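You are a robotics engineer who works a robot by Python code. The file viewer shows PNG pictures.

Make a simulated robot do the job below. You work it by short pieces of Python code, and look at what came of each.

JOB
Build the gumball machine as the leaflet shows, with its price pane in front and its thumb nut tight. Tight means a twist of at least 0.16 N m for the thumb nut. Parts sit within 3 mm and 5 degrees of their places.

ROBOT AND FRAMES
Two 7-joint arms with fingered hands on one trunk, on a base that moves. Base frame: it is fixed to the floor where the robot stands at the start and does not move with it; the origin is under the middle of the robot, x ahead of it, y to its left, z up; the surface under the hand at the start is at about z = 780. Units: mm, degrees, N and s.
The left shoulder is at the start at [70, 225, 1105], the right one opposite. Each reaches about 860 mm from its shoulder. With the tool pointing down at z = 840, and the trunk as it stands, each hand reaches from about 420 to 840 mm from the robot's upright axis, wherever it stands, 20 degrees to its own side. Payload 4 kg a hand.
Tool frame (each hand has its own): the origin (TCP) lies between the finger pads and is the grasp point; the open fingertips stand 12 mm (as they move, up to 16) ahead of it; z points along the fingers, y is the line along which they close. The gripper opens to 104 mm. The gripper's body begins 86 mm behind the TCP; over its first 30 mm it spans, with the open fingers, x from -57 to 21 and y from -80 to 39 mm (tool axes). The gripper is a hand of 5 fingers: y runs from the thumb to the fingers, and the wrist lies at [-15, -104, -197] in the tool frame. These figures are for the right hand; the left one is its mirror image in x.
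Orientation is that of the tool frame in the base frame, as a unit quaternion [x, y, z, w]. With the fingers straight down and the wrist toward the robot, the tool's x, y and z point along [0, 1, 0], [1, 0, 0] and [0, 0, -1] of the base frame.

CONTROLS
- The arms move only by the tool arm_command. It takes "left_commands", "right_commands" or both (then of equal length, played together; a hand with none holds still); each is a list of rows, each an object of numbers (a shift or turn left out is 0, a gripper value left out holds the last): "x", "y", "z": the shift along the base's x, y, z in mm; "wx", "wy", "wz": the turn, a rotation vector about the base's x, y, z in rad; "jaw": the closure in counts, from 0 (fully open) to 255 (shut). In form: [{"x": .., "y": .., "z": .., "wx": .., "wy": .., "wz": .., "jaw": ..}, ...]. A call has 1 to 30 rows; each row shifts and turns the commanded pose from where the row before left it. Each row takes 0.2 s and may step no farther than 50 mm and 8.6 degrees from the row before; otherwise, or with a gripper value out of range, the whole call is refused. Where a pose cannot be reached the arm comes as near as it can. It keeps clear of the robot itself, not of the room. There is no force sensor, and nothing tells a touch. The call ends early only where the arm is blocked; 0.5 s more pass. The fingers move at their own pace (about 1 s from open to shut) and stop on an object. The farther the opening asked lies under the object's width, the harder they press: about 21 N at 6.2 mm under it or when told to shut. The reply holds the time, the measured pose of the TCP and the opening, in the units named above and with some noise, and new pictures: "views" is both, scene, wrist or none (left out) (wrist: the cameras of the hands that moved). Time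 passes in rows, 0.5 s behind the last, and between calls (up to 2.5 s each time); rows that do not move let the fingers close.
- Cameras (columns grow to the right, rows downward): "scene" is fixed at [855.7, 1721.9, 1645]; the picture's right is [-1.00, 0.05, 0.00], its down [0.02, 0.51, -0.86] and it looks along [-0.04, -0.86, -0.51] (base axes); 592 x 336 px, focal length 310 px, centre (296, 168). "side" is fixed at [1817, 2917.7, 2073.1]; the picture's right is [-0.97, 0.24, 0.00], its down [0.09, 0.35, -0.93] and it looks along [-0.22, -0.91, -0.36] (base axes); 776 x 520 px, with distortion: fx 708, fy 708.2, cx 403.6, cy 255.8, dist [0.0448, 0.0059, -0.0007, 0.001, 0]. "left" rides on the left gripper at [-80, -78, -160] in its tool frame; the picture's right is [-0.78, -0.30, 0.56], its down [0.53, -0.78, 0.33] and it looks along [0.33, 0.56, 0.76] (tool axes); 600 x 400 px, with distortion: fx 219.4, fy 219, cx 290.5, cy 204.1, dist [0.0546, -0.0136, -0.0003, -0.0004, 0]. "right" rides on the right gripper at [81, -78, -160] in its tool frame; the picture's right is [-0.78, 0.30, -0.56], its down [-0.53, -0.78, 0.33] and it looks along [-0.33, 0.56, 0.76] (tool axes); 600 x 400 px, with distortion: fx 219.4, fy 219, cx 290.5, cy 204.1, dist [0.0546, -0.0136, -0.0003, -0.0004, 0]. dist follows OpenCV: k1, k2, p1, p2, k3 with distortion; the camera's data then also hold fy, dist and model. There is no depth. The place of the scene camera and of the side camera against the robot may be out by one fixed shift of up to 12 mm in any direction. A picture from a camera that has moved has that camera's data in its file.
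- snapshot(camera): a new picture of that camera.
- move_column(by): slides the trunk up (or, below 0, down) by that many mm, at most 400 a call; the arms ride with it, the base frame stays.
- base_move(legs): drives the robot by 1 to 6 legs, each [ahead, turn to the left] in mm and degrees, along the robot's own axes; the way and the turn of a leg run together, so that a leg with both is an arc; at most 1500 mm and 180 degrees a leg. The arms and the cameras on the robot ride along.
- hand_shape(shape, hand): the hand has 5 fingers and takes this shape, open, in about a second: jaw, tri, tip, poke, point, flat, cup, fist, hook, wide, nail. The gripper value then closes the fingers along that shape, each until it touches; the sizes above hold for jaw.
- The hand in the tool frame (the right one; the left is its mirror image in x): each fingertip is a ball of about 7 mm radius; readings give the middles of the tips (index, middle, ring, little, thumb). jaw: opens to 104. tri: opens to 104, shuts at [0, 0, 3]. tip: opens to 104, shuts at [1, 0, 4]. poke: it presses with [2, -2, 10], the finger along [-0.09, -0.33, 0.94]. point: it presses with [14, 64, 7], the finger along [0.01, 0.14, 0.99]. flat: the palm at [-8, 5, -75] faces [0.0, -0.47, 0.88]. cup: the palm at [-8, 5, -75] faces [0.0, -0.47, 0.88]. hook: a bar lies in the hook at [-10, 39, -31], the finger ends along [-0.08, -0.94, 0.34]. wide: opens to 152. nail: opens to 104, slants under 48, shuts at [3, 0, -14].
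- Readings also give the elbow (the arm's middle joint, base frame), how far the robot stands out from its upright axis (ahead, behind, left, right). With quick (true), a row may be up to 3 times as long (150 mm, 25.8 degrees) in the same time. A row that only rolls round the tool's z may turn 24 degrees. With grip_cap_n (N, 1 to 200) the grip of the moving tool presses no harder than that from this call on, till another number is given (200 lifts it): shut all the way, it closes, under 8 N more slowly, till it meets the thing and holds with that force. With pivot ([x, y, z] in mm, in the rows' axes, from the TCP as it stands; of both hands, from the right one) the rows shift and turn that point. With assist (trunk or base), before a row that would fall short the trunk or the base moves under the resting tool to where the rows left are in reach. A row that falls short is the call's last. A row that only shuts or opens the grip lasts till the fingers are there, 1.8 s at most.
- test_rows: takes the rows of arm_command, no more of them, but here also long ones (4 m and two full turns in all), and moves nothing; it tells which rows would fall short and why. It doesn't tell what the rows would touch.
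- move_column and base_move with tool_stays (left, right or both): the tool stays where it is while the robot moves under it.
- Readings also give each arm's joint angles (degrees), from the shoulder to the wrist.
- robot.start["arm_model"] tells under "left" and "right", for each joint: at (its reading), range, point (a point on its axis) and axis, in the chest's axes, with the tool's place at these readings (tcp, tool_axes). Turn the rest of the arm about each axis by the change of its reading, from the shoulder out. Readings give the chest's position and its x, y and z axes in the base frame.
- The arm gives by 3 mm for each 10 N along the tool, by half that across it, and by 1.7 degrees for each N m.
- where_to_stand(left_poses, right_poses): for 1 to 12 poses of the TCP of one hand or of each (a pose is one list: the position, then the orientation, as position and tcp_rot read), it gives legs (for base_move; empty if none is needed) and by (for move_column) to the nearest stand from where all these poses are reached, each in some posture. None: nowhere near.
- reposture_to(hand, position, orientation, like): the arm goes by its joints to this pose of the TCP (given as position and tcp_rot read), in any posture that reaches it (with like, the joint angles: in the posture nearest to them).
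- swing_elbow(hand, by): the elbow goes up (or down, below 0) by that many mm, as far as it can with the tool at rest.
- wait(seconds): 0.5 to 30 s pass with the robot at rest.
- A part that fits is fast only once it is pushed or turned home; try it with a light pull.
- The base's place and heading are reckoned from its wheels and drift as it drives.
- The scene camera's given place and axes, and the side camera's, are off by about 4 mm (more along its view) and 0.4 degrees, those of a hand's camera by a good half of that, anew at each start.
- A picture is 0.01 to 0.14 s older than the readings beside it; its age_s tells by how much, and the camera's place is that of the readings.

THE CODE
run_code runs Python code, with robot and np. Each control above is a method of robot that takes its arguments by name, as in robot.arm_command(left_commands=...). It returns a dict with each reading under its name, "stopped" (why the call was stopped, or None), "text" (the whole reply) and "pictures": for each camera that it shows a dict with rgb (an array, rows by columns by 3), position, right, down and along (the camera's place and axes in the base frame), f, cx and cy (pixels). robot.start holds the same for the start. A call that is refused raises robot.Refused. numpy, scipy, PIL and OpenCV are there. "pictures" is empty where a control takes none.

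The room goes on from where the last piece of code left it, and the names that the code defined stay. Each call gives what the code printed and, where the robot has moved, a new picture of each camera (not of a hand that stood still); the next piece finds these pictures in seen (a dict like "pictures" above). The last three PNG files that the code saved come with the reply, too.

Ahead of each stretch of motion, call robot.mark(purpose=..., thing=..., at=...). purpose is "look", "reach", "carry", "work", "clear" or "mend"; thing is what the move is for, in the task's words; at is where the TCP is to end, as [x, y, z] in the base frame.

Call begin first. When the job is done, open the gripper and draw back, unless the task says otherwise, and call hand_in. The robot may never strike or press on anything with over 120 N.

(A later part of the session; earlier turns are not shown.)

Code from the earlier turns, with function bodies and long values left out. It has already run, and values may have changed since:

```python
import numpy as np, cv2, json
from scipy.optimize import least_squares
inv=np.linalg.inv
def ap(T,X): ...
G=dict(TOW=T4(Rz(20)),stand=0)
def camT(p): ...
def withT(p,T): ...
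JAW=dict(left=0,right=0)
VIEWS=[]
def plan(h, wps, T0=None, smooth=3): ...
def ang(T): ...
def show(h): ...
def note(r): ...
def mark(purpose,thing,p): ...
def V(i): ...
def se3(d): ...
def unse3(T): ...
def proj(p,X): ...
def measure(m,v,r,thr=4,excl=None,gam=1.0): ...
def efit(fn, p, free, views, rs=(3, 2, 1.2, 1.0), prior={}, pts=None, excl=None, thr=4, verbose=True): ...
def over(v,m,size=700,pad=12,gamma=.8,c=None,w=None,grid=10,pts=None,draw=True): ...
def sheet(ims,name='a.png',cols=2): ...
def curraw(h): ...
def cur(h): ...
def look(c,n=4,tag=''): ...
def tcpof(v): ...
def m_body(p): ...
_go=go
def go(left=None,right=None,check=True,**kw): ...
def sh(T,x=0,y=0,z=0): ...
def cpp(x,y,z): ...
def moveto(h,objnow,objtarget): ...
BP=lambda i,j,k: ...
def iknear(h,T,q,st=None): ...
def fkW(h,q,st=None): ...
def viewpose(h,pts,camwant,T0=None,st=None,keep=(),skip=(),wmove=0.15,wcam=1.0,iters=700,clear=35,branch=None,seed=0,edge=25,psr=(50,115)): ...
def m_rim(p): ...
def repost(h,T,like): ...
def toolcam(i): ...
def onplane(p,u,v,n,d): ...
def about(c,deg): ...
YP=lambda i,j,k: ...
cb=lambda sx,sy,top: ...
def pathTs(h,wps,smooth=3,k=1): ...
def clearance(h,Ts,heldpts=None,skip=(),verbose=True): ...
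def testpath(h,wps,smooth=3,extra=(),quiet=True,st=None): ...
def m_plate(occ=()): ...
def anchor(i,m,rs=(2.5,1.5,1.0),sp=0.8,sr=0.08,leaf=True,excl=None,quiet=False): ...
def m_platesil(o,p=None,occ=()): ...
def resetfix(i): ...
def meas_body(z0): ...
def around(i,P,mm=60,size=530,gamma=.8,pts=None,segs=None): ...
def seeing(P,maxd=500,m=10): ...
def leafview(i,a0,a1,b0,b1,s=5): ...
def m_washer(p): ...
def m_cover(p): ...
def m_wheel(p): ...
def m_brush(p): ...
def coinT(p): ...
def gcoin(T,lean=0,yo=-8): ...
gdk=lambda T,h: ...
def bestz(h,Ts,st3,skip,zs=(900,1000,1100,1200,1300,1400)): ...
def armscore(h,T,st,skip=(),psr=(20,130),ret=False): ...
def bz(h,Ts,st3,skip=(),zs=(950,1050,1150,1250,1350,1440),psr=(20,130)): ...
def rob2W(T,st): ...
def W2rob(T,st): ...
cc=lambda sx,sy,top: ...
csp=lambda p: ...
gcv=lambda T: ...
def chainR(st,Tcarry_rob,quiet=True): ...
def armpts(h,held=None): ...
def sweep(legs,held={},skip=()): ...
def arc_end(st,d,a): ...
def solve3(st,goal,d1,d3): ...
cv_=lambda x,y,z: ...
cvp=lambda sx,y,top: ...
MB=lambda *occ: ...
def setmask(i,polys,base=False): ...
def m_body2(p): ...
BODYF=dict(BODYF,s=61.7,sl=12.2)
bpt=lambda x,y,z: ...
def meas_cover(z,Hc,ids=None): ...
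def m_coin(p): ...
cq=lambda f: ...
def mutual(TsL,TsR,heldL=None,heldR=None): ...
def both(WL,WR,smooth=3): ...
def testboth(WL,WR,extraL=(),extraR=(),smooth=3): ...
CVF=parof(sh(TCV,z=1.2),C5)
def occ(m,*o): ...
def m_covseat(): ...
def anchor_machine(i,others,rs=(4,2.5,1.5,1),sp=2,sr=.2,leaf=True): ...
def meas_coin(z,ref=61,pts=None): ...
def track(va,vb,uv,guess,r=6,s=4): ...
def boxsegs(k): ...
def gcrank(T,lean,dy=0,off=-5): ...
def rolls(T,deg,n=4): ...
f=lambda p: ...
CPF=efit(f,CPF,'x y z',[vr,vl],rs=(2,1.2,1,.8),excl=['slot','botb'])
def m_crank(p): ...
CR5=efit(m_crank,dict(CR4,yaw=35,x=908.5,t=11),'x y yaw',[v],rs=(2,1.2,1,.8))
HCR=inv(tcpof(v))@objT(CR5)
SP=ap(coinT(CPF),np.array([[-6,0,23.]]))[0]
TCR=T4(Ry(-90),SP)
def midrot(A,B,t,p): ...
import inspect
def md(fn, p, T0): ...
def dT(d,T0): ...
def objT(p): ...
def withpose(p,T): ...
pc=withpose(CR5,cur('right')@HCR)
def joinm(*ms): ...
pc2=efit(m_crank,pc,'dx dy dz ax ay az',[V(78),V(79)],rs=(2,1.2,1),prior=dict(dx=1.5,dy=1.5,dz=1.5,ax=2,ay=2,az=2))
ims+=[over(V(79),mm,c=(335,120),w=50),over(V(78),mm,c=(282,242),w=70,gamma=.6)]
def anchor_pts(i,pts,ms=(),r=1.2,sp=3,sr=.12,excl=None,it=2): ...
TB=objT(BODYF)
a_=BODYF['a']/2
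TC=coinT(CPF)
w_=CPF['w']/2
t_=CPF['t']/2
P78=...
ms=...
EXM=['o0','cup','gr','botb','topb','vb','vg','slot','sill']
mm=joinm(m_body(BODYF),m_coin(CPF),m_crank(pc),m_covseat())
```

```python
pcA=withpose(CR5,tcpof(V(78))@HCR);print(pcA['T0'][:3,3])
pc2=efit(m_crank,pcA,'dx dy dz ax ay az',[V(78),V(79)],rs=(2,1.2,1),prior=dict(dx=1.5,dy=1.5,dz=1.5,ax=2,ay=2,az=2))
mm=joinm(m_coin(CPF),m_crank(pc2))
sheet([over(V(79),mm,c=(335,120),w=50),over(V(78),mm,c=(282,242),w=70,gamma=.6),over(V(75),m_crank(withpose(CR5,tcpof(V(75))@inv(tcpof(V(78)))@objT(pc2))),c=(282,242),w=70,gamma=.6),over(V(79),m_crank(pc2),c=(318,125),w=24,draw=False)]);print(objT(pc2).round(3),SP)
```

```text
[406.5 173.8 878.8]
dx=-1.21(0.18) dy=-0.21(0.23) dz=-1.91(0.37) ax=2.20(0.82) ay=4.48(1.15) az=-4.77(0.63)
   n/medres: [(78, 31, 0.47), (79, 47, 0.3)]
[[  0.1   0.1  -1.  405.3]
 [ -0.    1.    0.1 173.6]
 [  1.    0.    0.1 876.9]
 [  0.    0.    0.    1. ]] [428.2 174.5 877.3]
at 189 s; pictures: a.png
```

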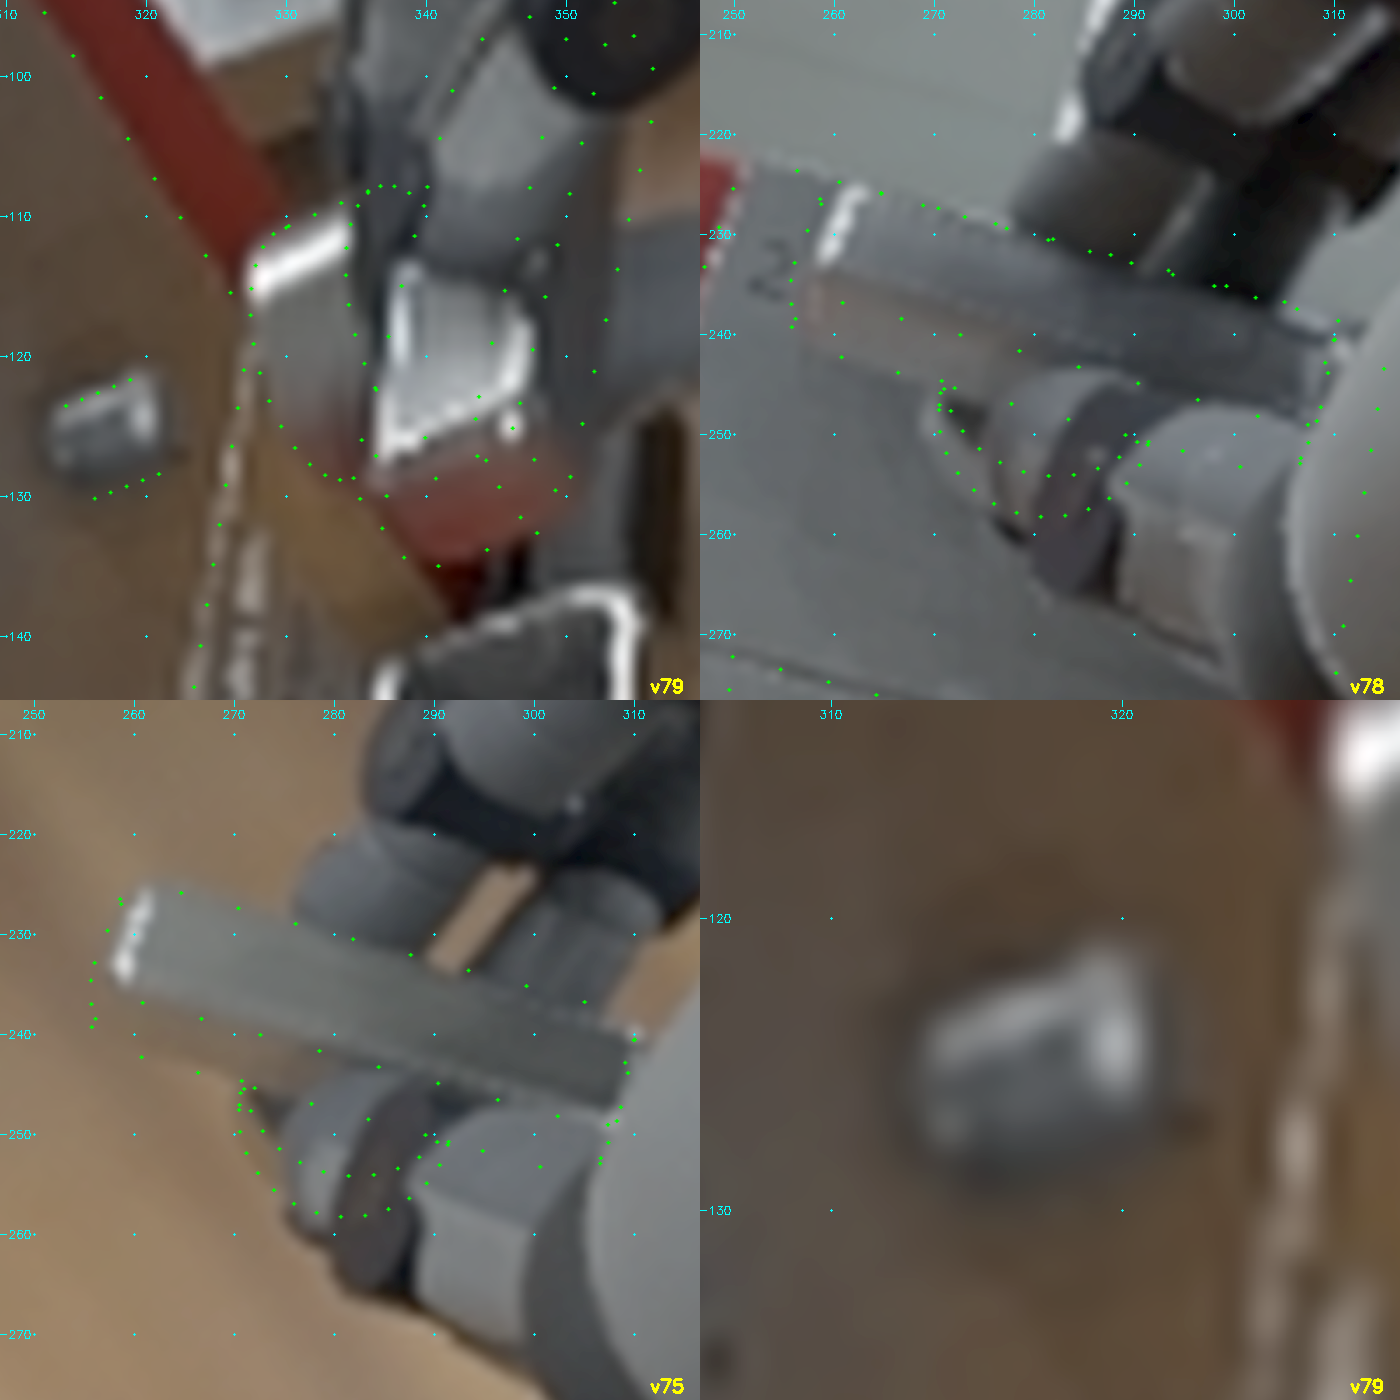

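```python
def polyd(q,uv):
    a,b=q[:-1],q[1:];d=b-a;t=np.clip(((uv-a)*d).sum(1)/((d*d).sum(1)+1e-9),0,1);c=a+d*t[:,None];e=np.linalg.norm(c-uv,axis=1);k=e.argmin()
    return e[k]*np.sign(d[k,0]*(uv-a[k])[1]-d[k,1]*(uv-a[k])[0])
def hulld(q,uv):
    h=cv2.convexHull(q.astype(np.float32),returnPoints=False).ravel();H=q[h];H=np.vstack([H,H[:1]]);return polyd(H,np.array(uv,float))
def ring(r,z,n=72,c=(0,0)): a=np.linspace(0,2*np.pi,n+1);return np.c_[c[0]+r*np.cos(a),c[1]+r*np.sin(a),0*a+z]
def rbox(x0,x1,y0,y1,z0,z1,e=0):
    C=np.array([[x,y,z] for x in(x0+e,x1-e) for y in(y0+e,y1-e) for z in(z0+e,z1-e)],float)
    if not e: return C
    g=np.random.RandomState(0).randn(150,3);g/=np.linalg.norm(g,axis=1)[:,None];return (C[:,None]+e*g[None]).reshape(-1,3)
def mfit(p,free,cons,prior={},verbose=True):
    # cons: (view, kind, fn(p)->local pts, [uv...], sigma) kind: 'hull' outline, 'line' polyline, 'pt' point
    p=dict(p);p0=dict(p);free=free.split()
    def res(x):
        pp={**p,**dict(zip(free,x))};T=objT(pp);o=[]
        for v,k,f,uvs,sg in cons:
            Tv=T if 'Tof' not in pp else pp['Tof'](v)@T
            q=proj(v,ap(Tv,np.atleast_2d(np.array(f(pp),float))))
            if k=='pt': o+=list(((q-np.array(uvs,float))/sg).ravel())
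            else: o+=[(hulld(q,u) if k=='hull' else polyd(q,np.array(u,float)))/sg for u in uvs]
        o+=[(pp[k]-(s[0] if isinstance(s,tuple) else p0[k]))/(s[1] if isinstance(s,tuple) else s) for k,s in prior.items()]
        o+=[(pp[k]-p0[k])/50 for k in free]
        return np.array(o)
    so=least_squares(res,[p[k] for k in free],loss='soft_l1',diff_step=None,jac='3-point');p.update(zip(free,map(float,so.x)))
    if verbose:
        sd=np.sqrt(np.diag(np.linalg.pinv(so.jac.T@so.jac)));print(' '.join(f'{k}={p[k]:.2f}({s:.2f})' for k,s in zip(free,sd)));print('  res',so.fun[:-len(free)].round(1).tolist())
    return p
hub=lambda p:np.vstack([ring(p['r'],0),ring(p['r'],p['hh'])])
bar=lambda p:rbox(-p['t']/2,p['t']/2,-p['L']/2,p['L']/2,p['b0'],p['H'],1.2)
v8,v9=V(78),V(79)
cons=[(v8,'hull',hub,[(268.6,248.5),(269.7,252.5),(272.5,256.5),(275.5,259.3)],.5),
(v8,'hull',bar,[(257.3,238),(258.2,232),(260,227),(266,225.9),(275,228.5),(286,231.7),(297,235),(307,238),(311,243),(262,242.3),(268,244.3)],.5),
(v9,'hull',hub,[(329,112.2),(333,110),(327.1,116),(327.7,121),(329.5,125),(332,128.3),(334.5,129.9)],.5),
(v9,'hull',bar,[(338.5,132.3),(342,134.5),(347,133),(350.8,130),(351.7,124),(336.2,127),(336.8,120),(337.4,114)],.5)]
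pc3=mfit(pcA,'dx dy dz ax ay az t L H b0',cons,prior=dict(dx=2,dy=2,dz=2,ax=3,ay=3,az=3,t=.7,L=1,H=1,b0=1.5))
mm=joinm(m_coin(CPF),m_crank(pc3))
sheet([over(V(79),mm,c=(335,120),w=50),over(V(78),mm,c=(282,242),w=70,gamma=.6)]);print(objT(pc3)[:3,3],SP)
```

```text
dx=-0.34(0.34) dy=0.53(0.43) dz=-3.24(0.55) ax=0.77(0.98) ay=9.43(2.05) az=1.77(1.25) t=10.71(0.55) L=46.72(0.52) H=23.46(0.58) b0=10.47(0.57)
  res [-1.4, -0.6, -0.7, -2.1, 1.2, -0.1, -0.1, 0.3, 0.1, -0.2, -0.2, -0.3, -0.4, 0.8, 0.4, -0.7, -0.2, 0.6, 0.4, 0.5, 0.3, -0.2, -0.3, 0.4, -1.5, 0.3, 0.2, 0.0, -0.3, -0.4, -0.2, 0.3, -1.6, 0.3, 3.1, 0.6, -0.4, -0.0, 0.0, -0.0]
[406.2 174.3 875.5] [428.2 174.5 877.3]
at 189 s; pictures: a.png
```

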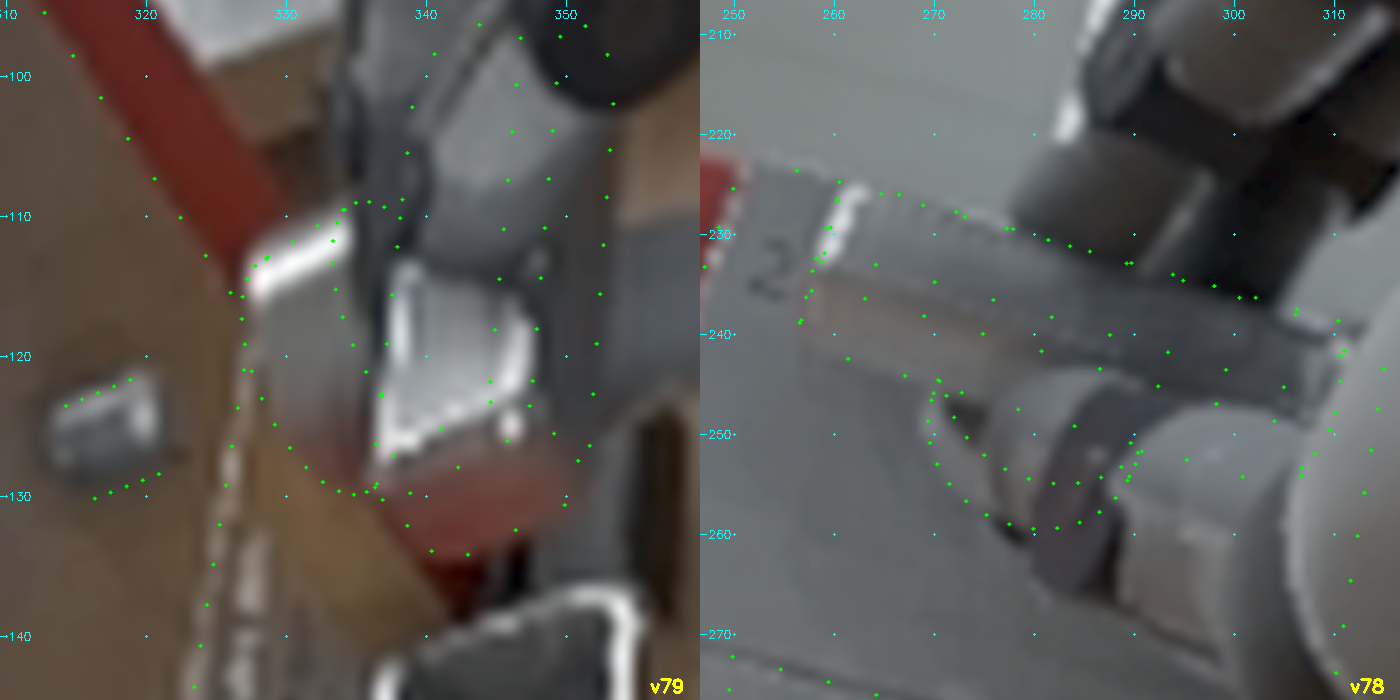

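```python
def edge(f0,f1): return lambda p:np.linspace(f0(p),f1(p),12)
e=.4
cons2=cons+[(v8,'line',lambda p:ring(p['r'],p['hh']),[(271.2,247),(272.2,250.2),(275,253.2)],.5),
(v8,'line',edge(lambda p:(-p['t']/2+e,-p['L']/2,p['H']-e),lambda p:(-p['t']/2+e,p['L']/2,p['H']-e)),[(260,234.3),(270,237.3),(280,240.3),(295,245),(305,248)],.5),
(v9,'line',edge(lambda p:(p['t']/2-e,p['L']/2-e,p['b0']),lambda p:(p['t']/2-e,p['L']/2-e,p['H'])),[(337.5,128.2),(342,126.5),(346.5,124.7)],.6)]
for pri in (3,10):
    pc4=mfit(pcA,'dx dy dz ax ay az t L H b0 r hh',cons2,prior=dict(dx=2,dy=2,dz=2,ax=pri,ay=pri,az=pri,t=.7,L=1,H=1,b0=1.5,r=1,hh=1.5));print(objT(pc4)[:3,3],SP)
mm=joinm(m_coin(CPF),m_crank(pc4))
def px(v,P):return proj(v,np.array(P,float))[0]
for P in([406,174.5,887],[390,197,882]):
    d=px(v9,np.array(P)+[-5,0,0])-px(v9,P);print(P,px(v9,P),d[1]/d[0])
sheet([over(V(79),mm,c=(335,120),w=50),over(V(78),mm,c=(282,242),w=70,gamma=.6),over(V(79),mm,c=(338,120),w=36,draw=False,gamma=.6),over(V(78),mm,c=(272,245),w=36,gamma=.5,draw=False)])
```

```text
dx=-0.64(0.38) dy=0.40(0.39) dz=-3.06(0.46) ax=1.08(0.71) ay=8.22(1.53) az=1.33(1.19) t=10.79(0.32) L=46.70(0.49) H=23.33(0.59) b0=10.24(0.53) r=10.48(0.28) hh=8.23(0.82)
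  res [-0.8, -0.1, -0.2, -1.5, 1.3, 0.0, 0.0, 0.2, -0.1, -0.3, -0.4, -0.5, -0.3, 1.1, 0.7, 0.4, 0.7, 0.5, 0.1, 0.2, 0.3, 0.1, -0.2, 0.4, -1.3, 0.7, 0.5, 0.0, -0.4, -0.7, -0.8, 0.2, 0.4, 0.0, 0.0, 0.0, -0.3, -0.2, -0.4, 0.6, 1.3, -0.3, 0.2, -1.5, 0.4, 2.7, 0.4, -0.3, -0.0, -0.1, -0.2, 0.5, -0.3]
[405.9 174.2 875.7] [428.2 174.5 877.3]
dx=-0.65(0.38) dy=0.39(0.40) dz=-3.19(0.45) ax=1.04(0.75) ay=8.77(1.52) az=1.40(1.25) t=10.85(0.33) L=46.76(0.49) H=23.22(0.59) b0=10.26(0.54) r=10.47(0.27) hh=8.16(0.82)
  res [-0.8, -0.0, -0.0, -1.4, 1.3, 0.0, -0.0, 0.2, -0.1, -0.3, -0.4, -0.5, -0.2, 1.1, 0.7, 0.2, 0.6, 0.5, 0.2, 0.2, 0.2, 0.1, -0.3, 0.4, -1.3, 0.6, 0.4, 0.0, -0.4, -0.6, -0.8, 0.2, 0.4, -0.0, -0.0, -0.0, -0.3, -0.3, -0.4, 0.6, 1.5, -0.3, 0.2, -1.6, 0.1, 0.9, 0.1, -0.2, 0.0, -0.2, -0.2, 0.5, -0.3]
[405.8 174.2 875.6] [428.2 174.5 877.3]
[406, 174.5, 887] [327.5 114.3] -0.4211264832715453
[390, 197, 882] [341.1 127.9] -0.3631264046094973
at 189 s; pictures: a.png
```

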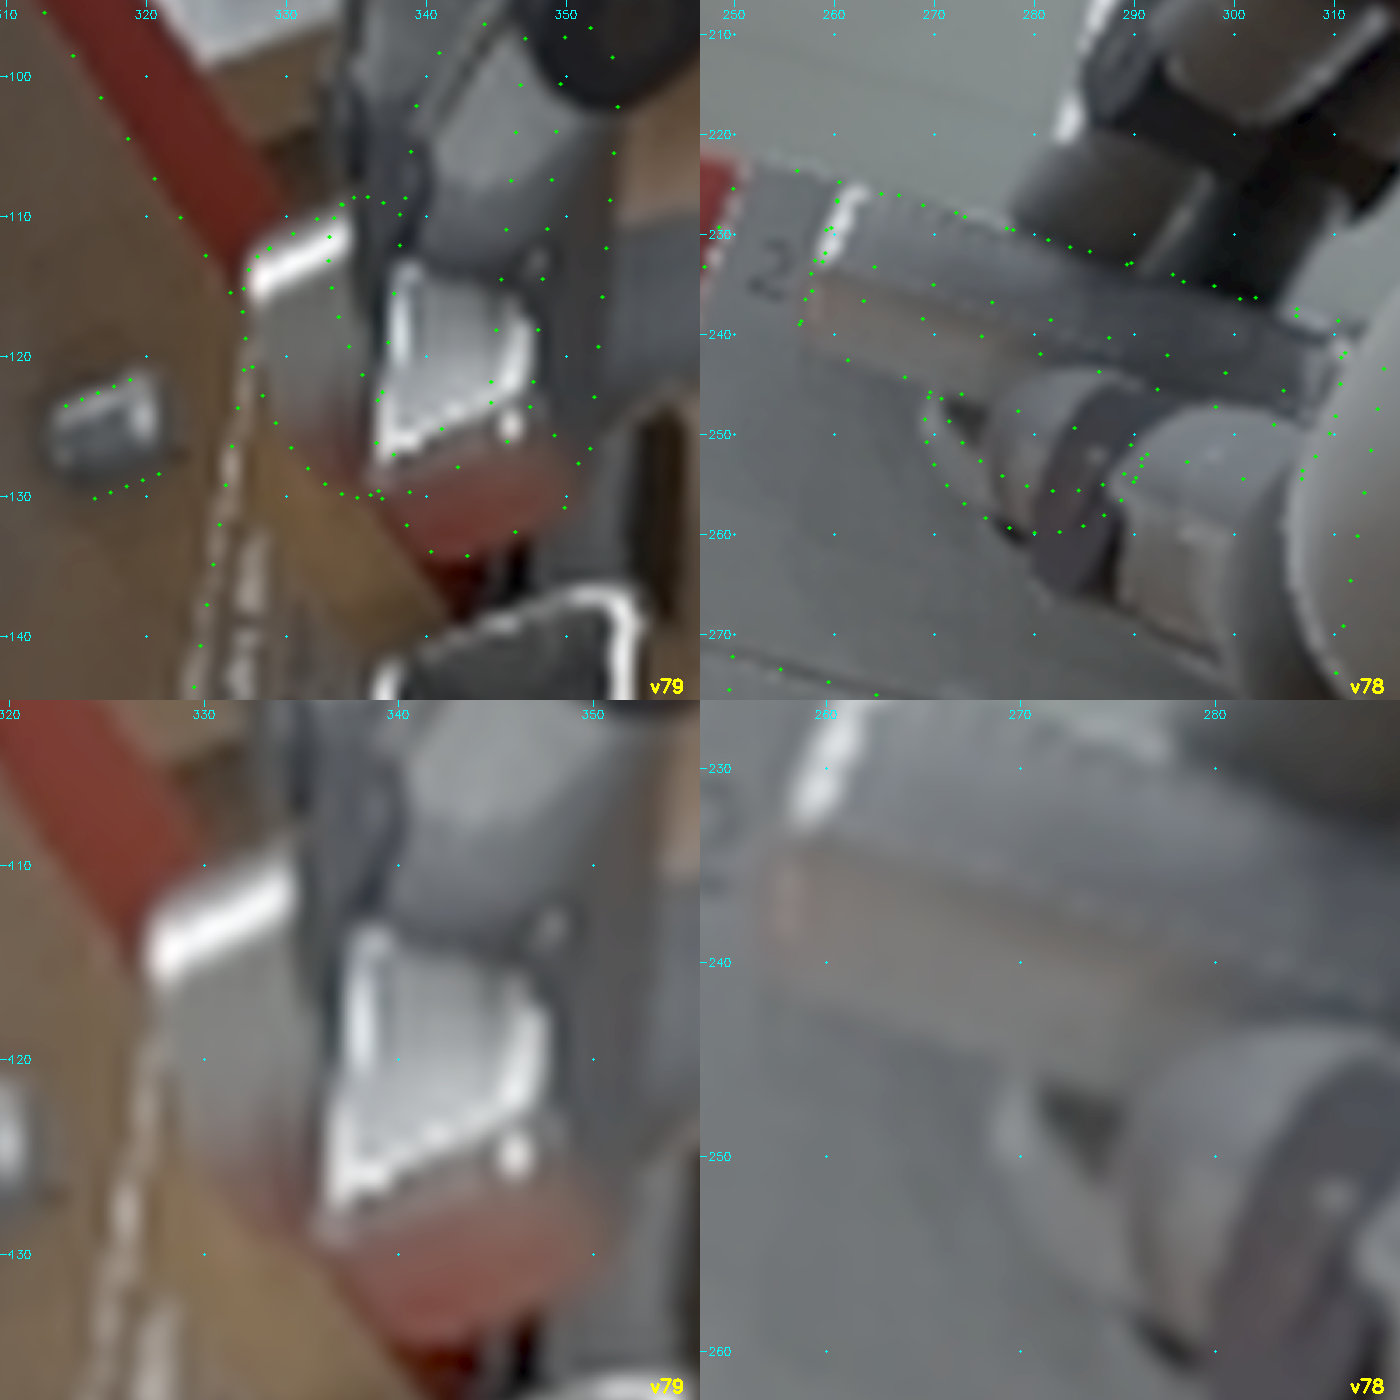

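```python
CR6={k:pc4[k] for k in('r','hh','t','L','H','b0','e')}
est=dict(pc4,ay=7.2,dz=pc4['dz']+.25,ax=.9,az=1.0)
Tnow=objT(est);print(Tnow[:3,3])
HCR2=inv(tcpof(V(78)))@Tnow
tg=moveto('right',Tnow,sh(TCR,x=-12.5))
print(tg[:3,3],ang(tg))
ok,Ts=testpath('right',[(tg,5,None,3)],extra=[sh(tg,x=6),sh(tg,x=14)],quiet=False);clearance('right',list(Ts)+[sh(tg,x=14)])
mark('carry','crank',sh(tg,x=12.5))
r=go(right=[(tg,5,None,3)])
a=look('right',6,'crank near R');b=look('left',6,'crank near L');ia,ib=a['id'],b['id']
VIEWS[ib]['fix']=VIEWS[79]['fix'].copy()
pcB=withpose(CR6,tcpof(V(ia))@HCR2)
mm=joinm(m_coin(CPF),m_crank(pcB),m_body(BODYF))
sheet([over(V(ib),mm,c=(328,120),w=50),over(V(ia),mm,c=(270,245),w=100,gamma=.6),over(V(ib),mm,c=(328,120),w=50,draw=False),over(V(ia),mm,c=(270,245),w=100,gamma=.6,draw=False)])
```

```text
[405.8 174.2 875.8]
[396.5 168.8 874.5] [24.1 98.2  1.5]
right every row is in reach
hand [35, 35, 31, 26, 22, 21, 16]
held [0, 0, 0, 0, 0, 0, 0]
right W [395.6 168.  873.5] ypr [24.2 98.2  1.5] w 7.4 q [5.2, 5.8, -64.5, 84.0, -136.5, -71.9, 126.3] elbow [ 157.8 -207.1  810.3]
   err [-0.8 -0.8 -1. ] [0. 0. 0.] rows 5
view 80 right crank near R
view 81 left crank near L
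at 190 s; pictures: scene, right, side, a.png
```

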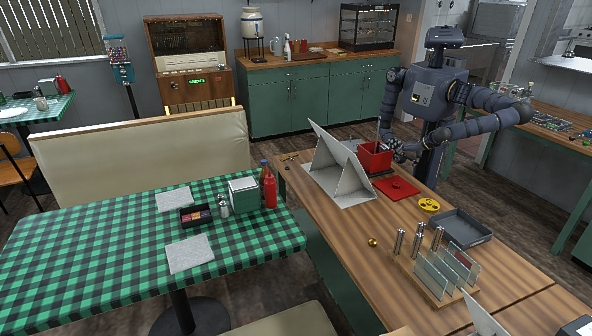

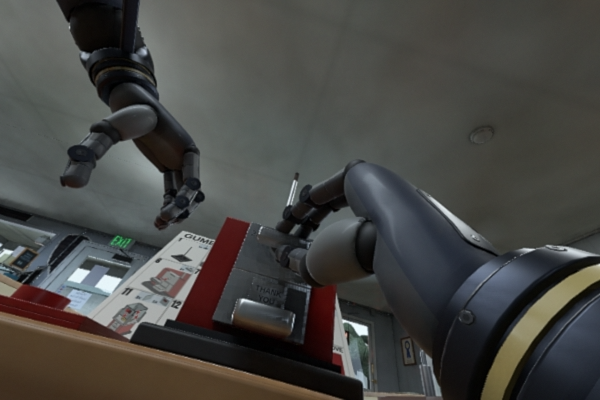

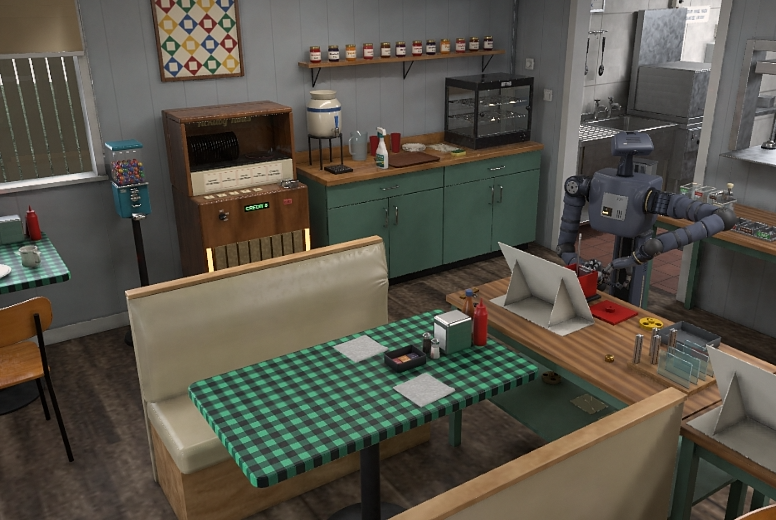

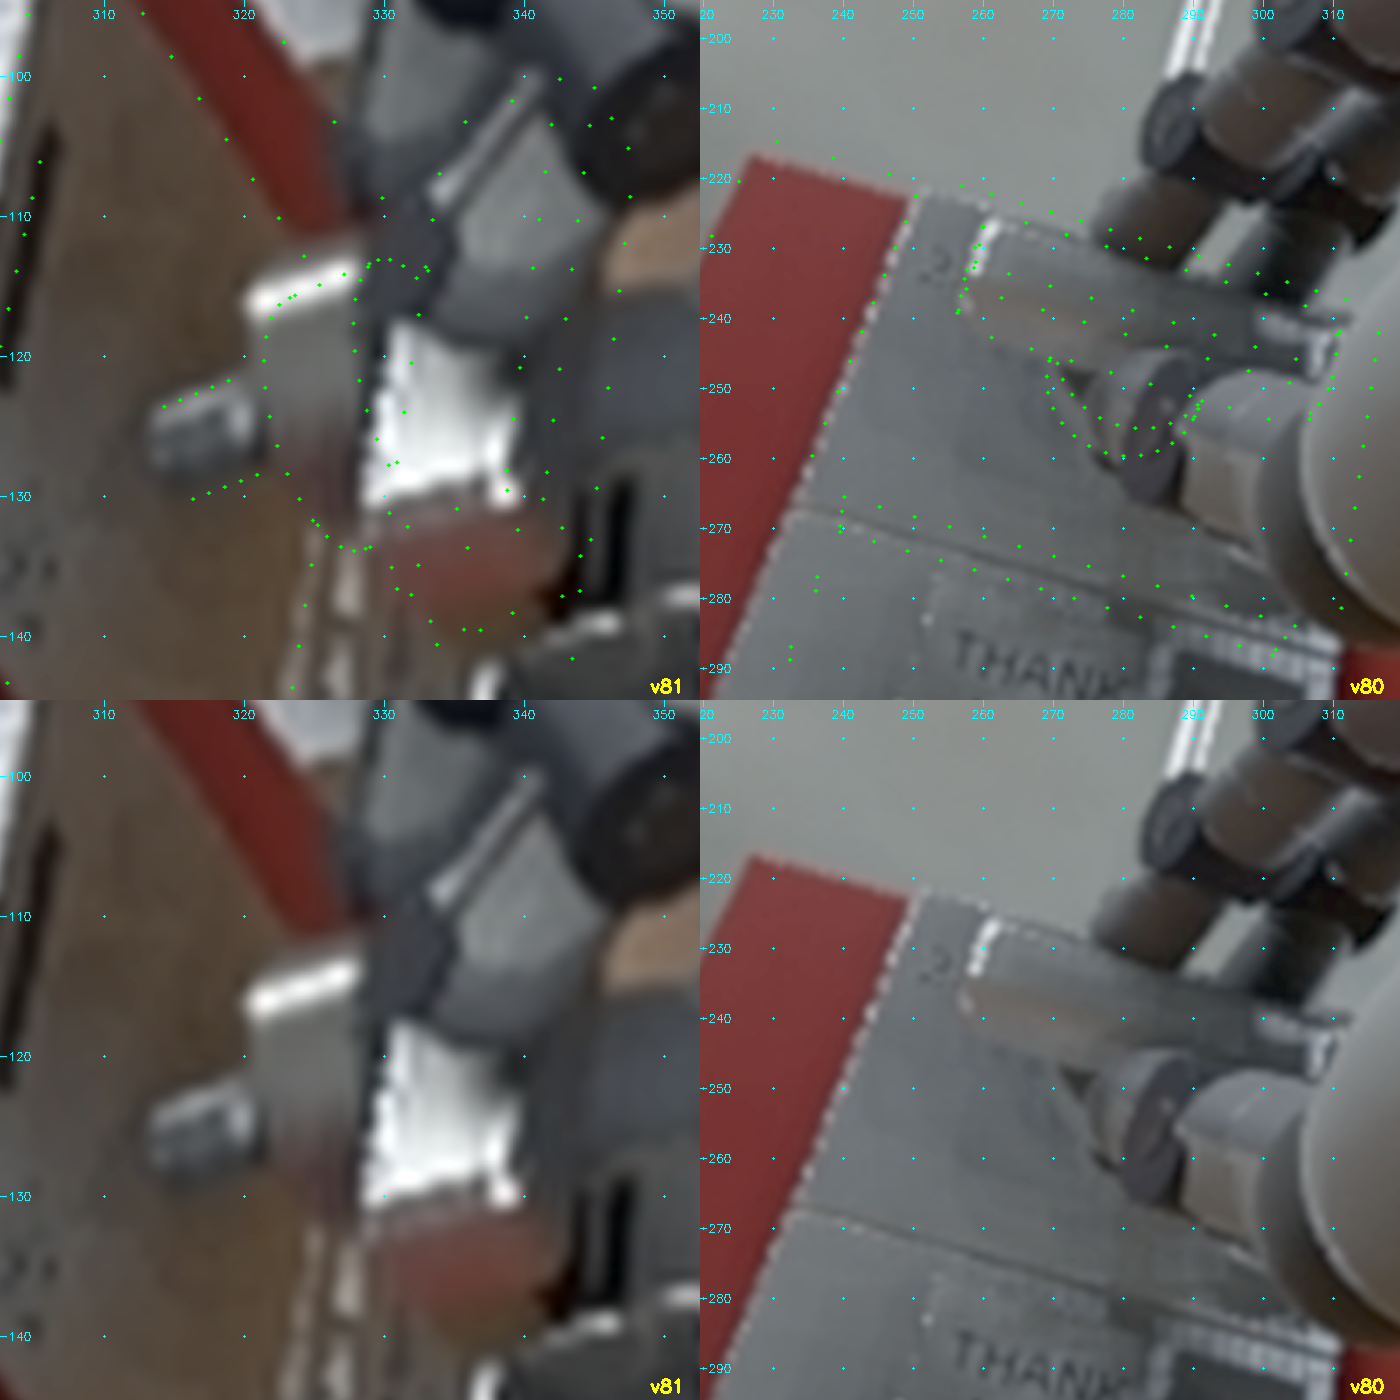

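```python
P80=[(ap(TB,[-a_,a_,BODYF['h']]),(226.6,216.3),.4),(ap(TC,[-t_,w_,0]),(232.2,267.2),.5),(ap(TC,[-t_,-w_,0]),(311,287.2),.6),(ap(TC,[-t_,w_,52]),(250.3,220.8),.5)]
ms=[occ(m_body(BODYF),m_cover(CVF),m_coin(CPF),m_crank(pcB)),occ(m_covseat(),m_crank(pcB)),occ(m_coin(CPF),m_body(BODYF),m_crank(pcB))]
anchor_pts(80,P80,ms,excl=EXM,it=3)
setmask(81,[[(326,75),(365,30),(420,60),(460,110),(400,135),(345,140),(320,135),(319,110)]],base=True)
anchor(81,ms,rs=(1.5,1),sp=1,sr=.1,excl=EXM)
v8,v9=V(80),V(81);pcB=withpose(CR6,tcpof(v8)@HCR2);print(pcB['T0'][:3,3])
cons=[(v8,'hull',bar,[(256.8,238),(258.2,231),(260,226.5),(266,226.2),(275,228.8),(286,232),(297,235.2),(307,238.3),(311,243),(262,242.5),(268,244.5)],.5),
(v8,'line',lambda p:ring(p['r'],p['hh']),[(271.2,247.5),(272.2,250.5),(275,253.5)],.6),
(v9,'hull',hub,[(322,114.3),(326,112.9),(320.2,117),(320.6,122),(322,127),(324.3,130.5),(327,132.5)],.5),
(v9,'hull',bar,[(330.5,135.8),(334.5,138.7),(339.5,137.3),(342.7,134),(328.4,131),(329.2,124),(330,118)],.5)]
pc5=mfit(pcB,'dx dy dz ax ay az',cons,prior=dict(dx=2,dy=2,dz=2,ax=1.5,ay=2,az=1.5));print(objT(pc5).round(3),SP)
mm=joinm(m_coin(CPF),m_crank(pc5),m_body(BODYF))
sheet([over(V(81),mm,c=(328,120),w=50),over(V(80),mm,c=(270,245),w=100,gamma=.6)])
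for nm,T in(('now',objT(pc5)),):print(nm,T[:3,3]-SP,'axis',-T[:3,2].round(3).copy()*1000,'bar',T[:3,1]*1000)
```

```text
anchor 80 shift W [0.73, -0.54, 3.2] rot [0.05, -0.04, 0.03] res [[0.2, -0.2], [0.0, -0.5], [-1.0, 1.7], [0.1, 0.7]]
anchor 81 n [88, 19, 45] 266 shift W [0.05, 0.0, -0.07] rot [0.01, 0.01, 0.0] med 0.02
[415.4 174.2 877.7]
dx=-0.56(0.25) dy=-0.00(0.34) dz=-0.81(0.52) ax=0.24(0.81) ay=1.65(1.70) az=-0.32(0.88)
  res [0.9, 0.0, 0.3, 0.3, 0.1, -0.1, -0.2, -0.0, -0.4, 1.3, 0.9, -0.8, -0.0, 0.2, 0.4, 1.3, 0.2, 0.6, 0.2, 0.4, -0.6, -0.6, -1.9, -2.7, 0.6, -0.1, -0.7, -1.0, -0.3, -0.0, -0.4, 0.2, 0.8, -0.2]
[[  0.    0.   -1.  414.9]
 [ -0.    1.    0.  174.2]
 [  1.    0.    0.  876.9]
 [  0.    0.    0.    1. ]] [428.2 174.5 877.3]
now [-13.3  -0.3  -0.5] axis [999.  -6. -36.] bar [   5.8 1000.     6.1]
at 190 s; pictures: a.png
```

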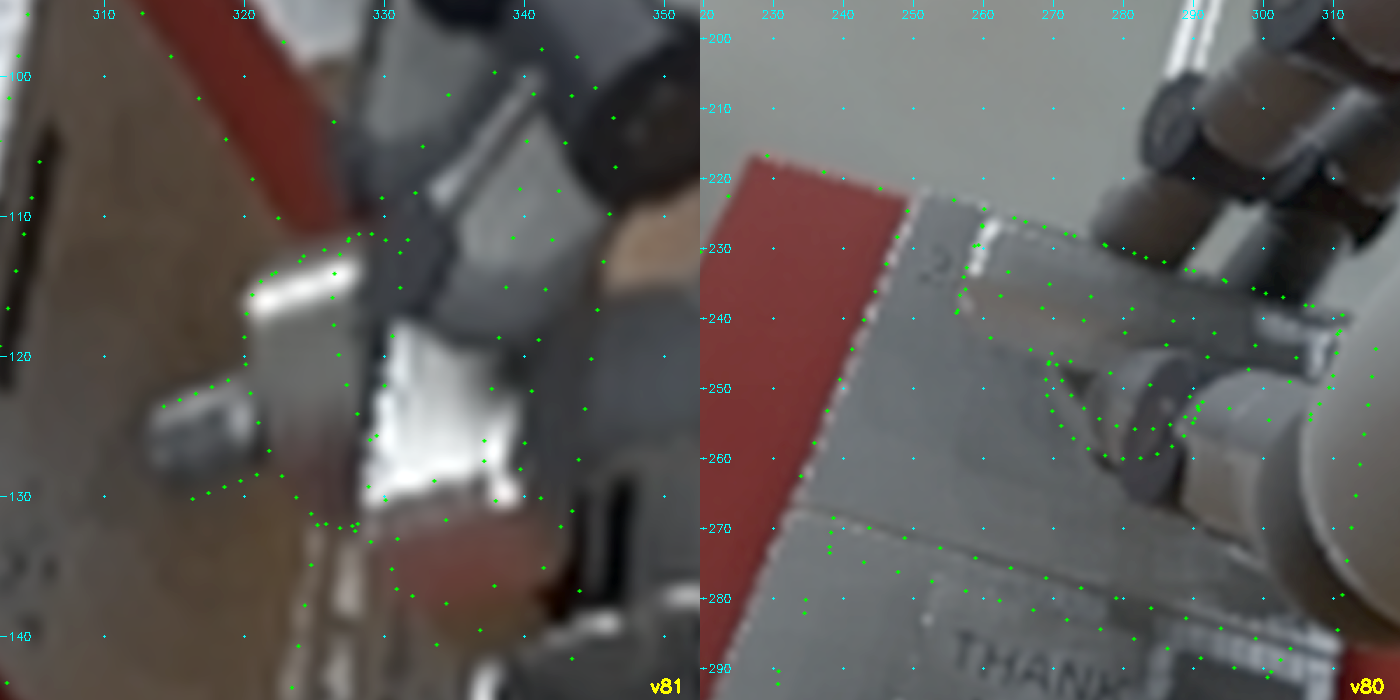

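```python
mark('work','crank',sh(cur('right'),x=14))
T1=sh(cur('right'),x=7.5,y=.2,z=.7)
r=go(right=[(T1,2.5,None)],smooth=1)
a=look('right',6,'crank on R');b=look('left',6,'crank on L');ia,ib=a['id'],b['id']
VIEWS[ib]['fix']=VIEWS[81]['fix'].copy()
pcC=withpose(CR6,sh(objT(pc5),x=7.5,y=.2,z=.7))
mm=joinm(m_coin(CPF),m_crank(pcC),m_body(BODYF))
sheet([over(V(ib),mm,c=(322,122),w=50),over(V(ib),mm,c=(322,122),w=50,draw=False),over(V(80),mm,c=(282,245),w=70,gamma=.6,draw=False),over(V(ia),mm,c=(282,245),w=70,gamma=.6,draw=False)])
```

```text
right W [402.9 169.4 872.9] ypr [24.2 98.2  1.5] w 7.4 q [6.0, 5.7, -64.2, 83.3, -136.0, -71.7, 126.8] elbow [ 160.  -207.1  810. ]
   err [-0.2  1.2 -1.3] [0.  0.1 0. ] rows 4
view 82 right crank on R
view 83 left crank on L
at 191 s; pictures: scene, right, side, a.png
```

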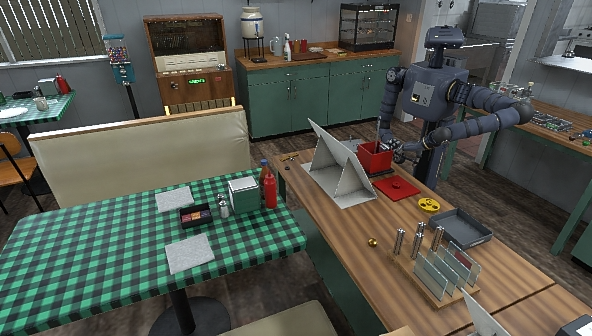

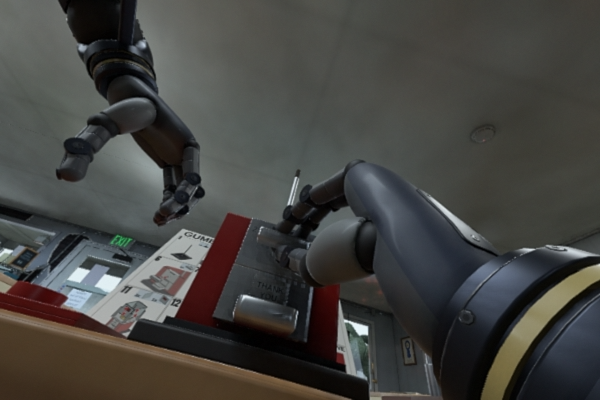

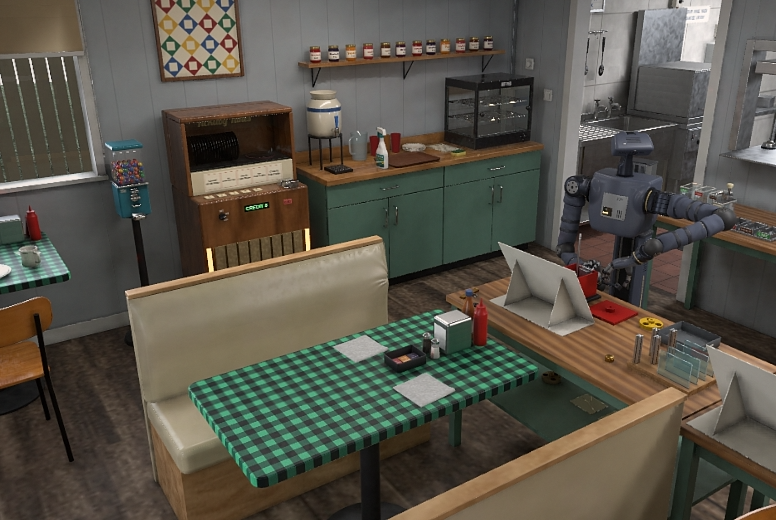

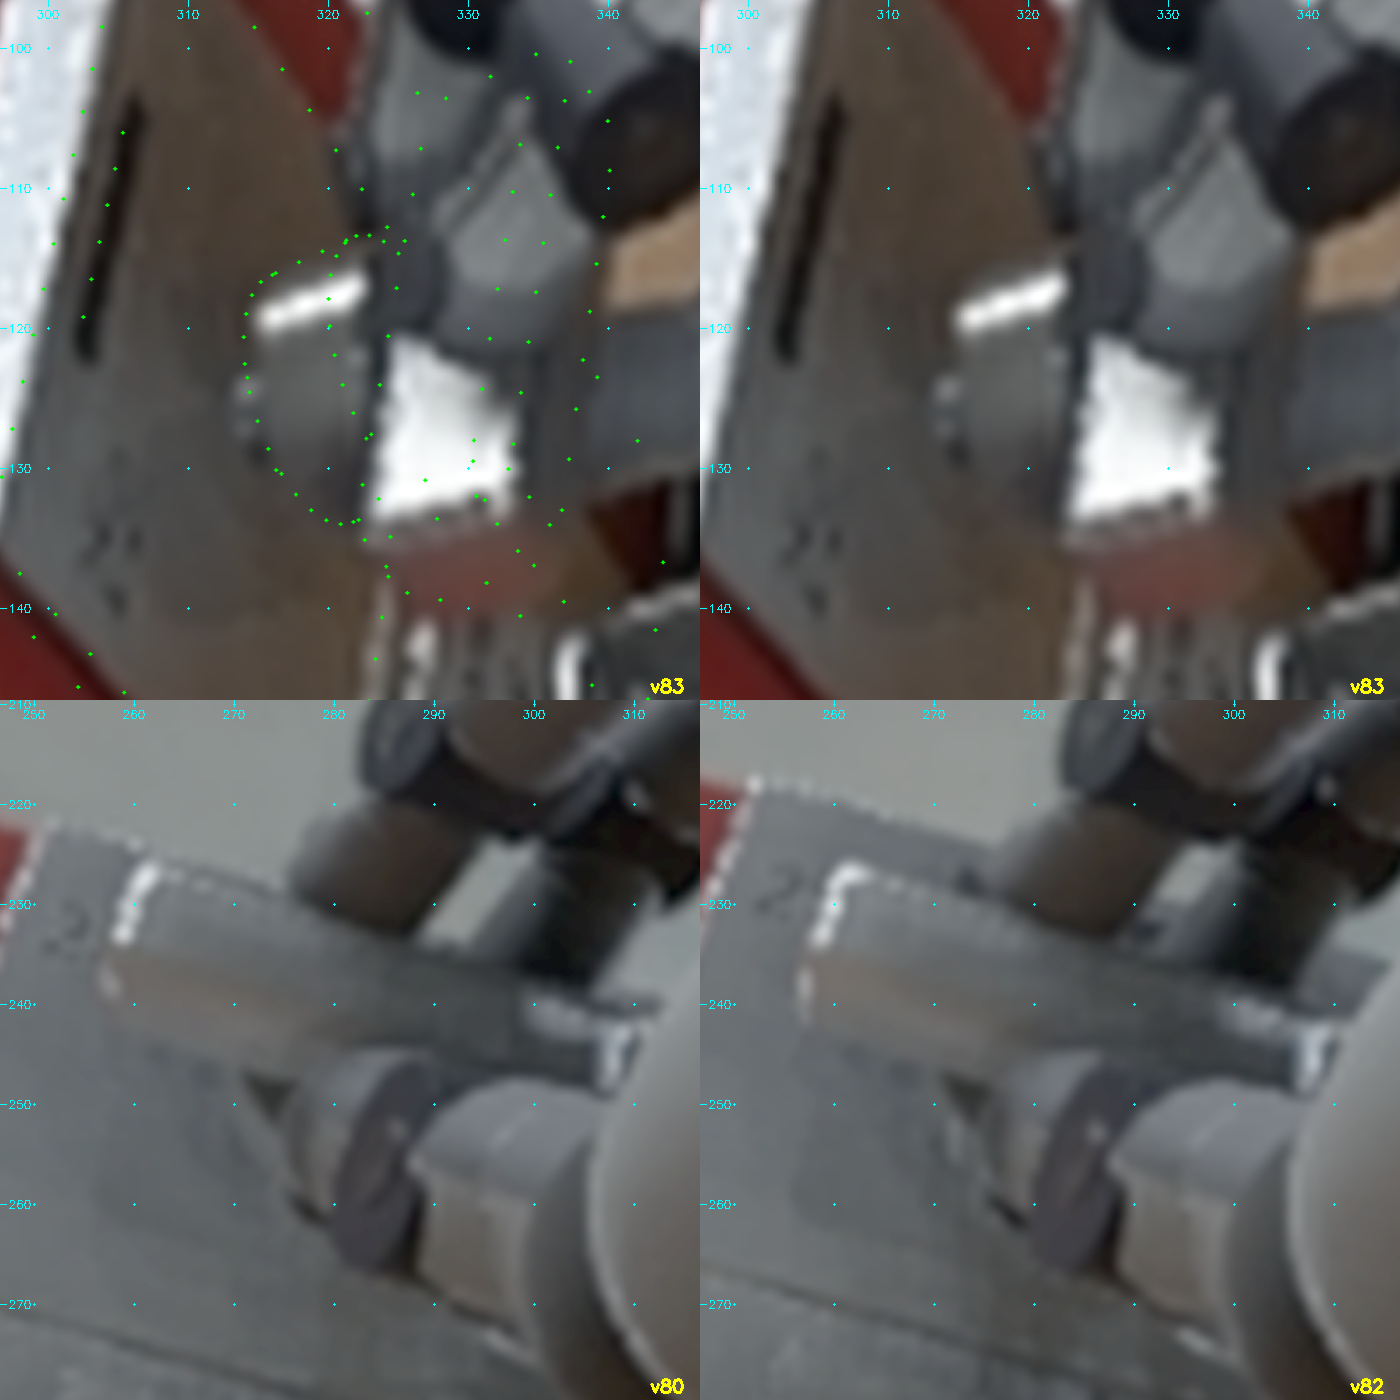

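```python
VIEWS[82]['fix']=VIEWS[80]['fix'].copy()
ms=[occ(m_body(BODYF),m_cover(CVF),m_coin(CPF),m_crank(pcC)),occ(m_covseat(),m_crank(pcC)),occ(m_coin(CPF),m_body(BODYF),m_crank(pcC))]
anchor(82,ms,rs=(3,2,1.2),sp=3,sr=.05,leaf=False,excl=EXM)
anchor(80,ms,rs=(1.2,),sp=3,sr=.05,leaf=False,excl=EXM)
print(tcpof(V(82))[:3,3]-tcpof(V(80))[:3,3])
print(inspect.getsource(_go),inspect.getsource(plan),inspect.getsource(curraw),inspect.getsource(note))
```

```text
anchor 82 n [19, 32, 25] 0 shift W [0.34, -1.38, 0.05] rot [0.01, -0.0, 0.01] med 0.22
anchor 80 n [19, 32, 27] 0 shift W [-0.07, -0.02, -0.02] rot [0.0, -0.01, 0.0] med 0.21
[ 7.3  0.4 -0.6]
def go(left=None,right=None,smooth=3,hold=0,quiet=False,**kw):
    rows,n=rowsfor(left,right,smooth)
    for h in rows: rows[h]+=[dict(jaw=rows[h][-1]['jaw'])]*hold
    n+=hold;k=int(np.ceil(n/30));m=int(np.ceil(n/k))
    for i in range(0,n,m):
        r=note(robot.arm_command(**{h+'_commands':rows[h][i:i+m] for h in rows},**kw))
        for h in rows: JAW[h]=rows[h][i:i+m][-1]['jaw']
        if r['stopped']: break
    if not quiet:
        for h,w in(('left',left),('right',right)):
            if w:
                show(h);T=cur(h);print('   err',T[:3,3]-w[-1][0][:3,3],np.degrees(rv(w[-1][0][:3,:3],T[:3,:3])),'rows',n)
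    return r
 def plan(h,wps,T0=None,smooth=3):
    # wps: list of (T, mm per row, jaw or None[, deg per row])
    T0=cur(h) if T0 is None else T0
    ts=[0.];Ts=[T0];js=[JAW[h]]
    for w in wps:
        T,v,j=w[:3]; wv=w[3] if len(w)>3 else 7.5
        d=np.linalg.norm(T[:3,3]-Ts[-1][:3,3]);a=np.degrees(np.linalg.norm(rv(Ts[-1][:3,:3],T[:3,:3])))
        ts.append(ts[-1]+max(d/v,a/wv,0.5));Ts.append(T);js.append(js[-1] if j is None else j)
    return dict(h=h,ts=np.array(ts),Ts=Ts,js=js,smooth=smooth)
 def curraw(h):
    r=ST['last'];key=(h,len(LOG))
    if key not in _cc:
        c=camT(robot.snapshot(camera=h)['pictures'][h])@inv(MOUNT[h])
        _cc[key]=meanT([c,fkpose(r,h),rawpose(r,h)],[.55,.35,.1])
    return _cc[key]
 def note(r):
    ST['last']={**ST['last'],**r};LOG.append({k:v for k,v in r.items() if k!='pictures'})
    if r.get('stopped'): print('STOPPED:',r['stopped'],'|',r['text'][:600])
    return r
at 191 s; pictures: none, as the robot has not moved
```

```python
def nudge(h,x=0,y=0,z=0,n=3,wz=0,wx=0,wy=0,hold=0,jaw=None,**kw):
    R=G['TOW'][:3,:3];d=R@np.array([x,y,z])/n;w=R@np.radians([wx,wy,wz])/n
    row=dict(x=d[0],y=d[1],z=d[2],wx=w[0],wy=w[1],wz=w[2]);row={k:float(v) for k,v in row.items()}
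    if jaw is not None: JAW[h]=jaw
    row['jaw']=int(JAW[h])
    r=note(robot.arm_command(**{h+'_commands':[row]*n+[dict(jaw=int(JAW[h]))]*hold},**kw));show(h);return r
r=nudge('right',x=8,z=.8,n=4)
a=look('right',6,'crank home R');b=look('left',6,'crank home L');ia,ib=a['id'],b['id']
VIEWS[ib]['fix']=VIEWS[81]['fix'].copy()
pcD=withpose(CR6,TCR)
mm=joinm(m_coin(CPF),m_crank(pcD),m_body(BODYF))
VIEWS[ia]['fix']=VIEWS[82]['fix'].copy()
anchor(ia,ms,rs=(3,2,1.2),sp=3,sr=.05,leaf=False,excl=EXM);print(tcpof(V(ia))[:3,3]-tcpof(V(80))[:3,3])
sheet([over(V(ib),mm,c=(318,122),w=60),over(V(ib),mm,c=(318,122),w=60,draw=False),over(V(ia),mm,c=(282,245),w=70,gamma=.6),over(V(ia),mm,c=(282,245),w=70,gamma=.6,draw=False)])
```

```text
right W [408.3 168.1 875. ] ypr [24.2 98.2  1.6] w 7.5 q [6.6, 5.9, -63.9, 83.3, -135.5, -71.2, 127.2] elbow [ 167.  -211.5  809.3]
view 84 right crank home R
view 85 left crank home L
anchor 84 n [19, 26, 25] 0 shift W [0.63, 0.61, -1.61] rot [0.02, -0.01, 0.01] med 0.19
[12.9 -0.1  0.5]
at 192 s; pictures: scene, right, side, a.png
```

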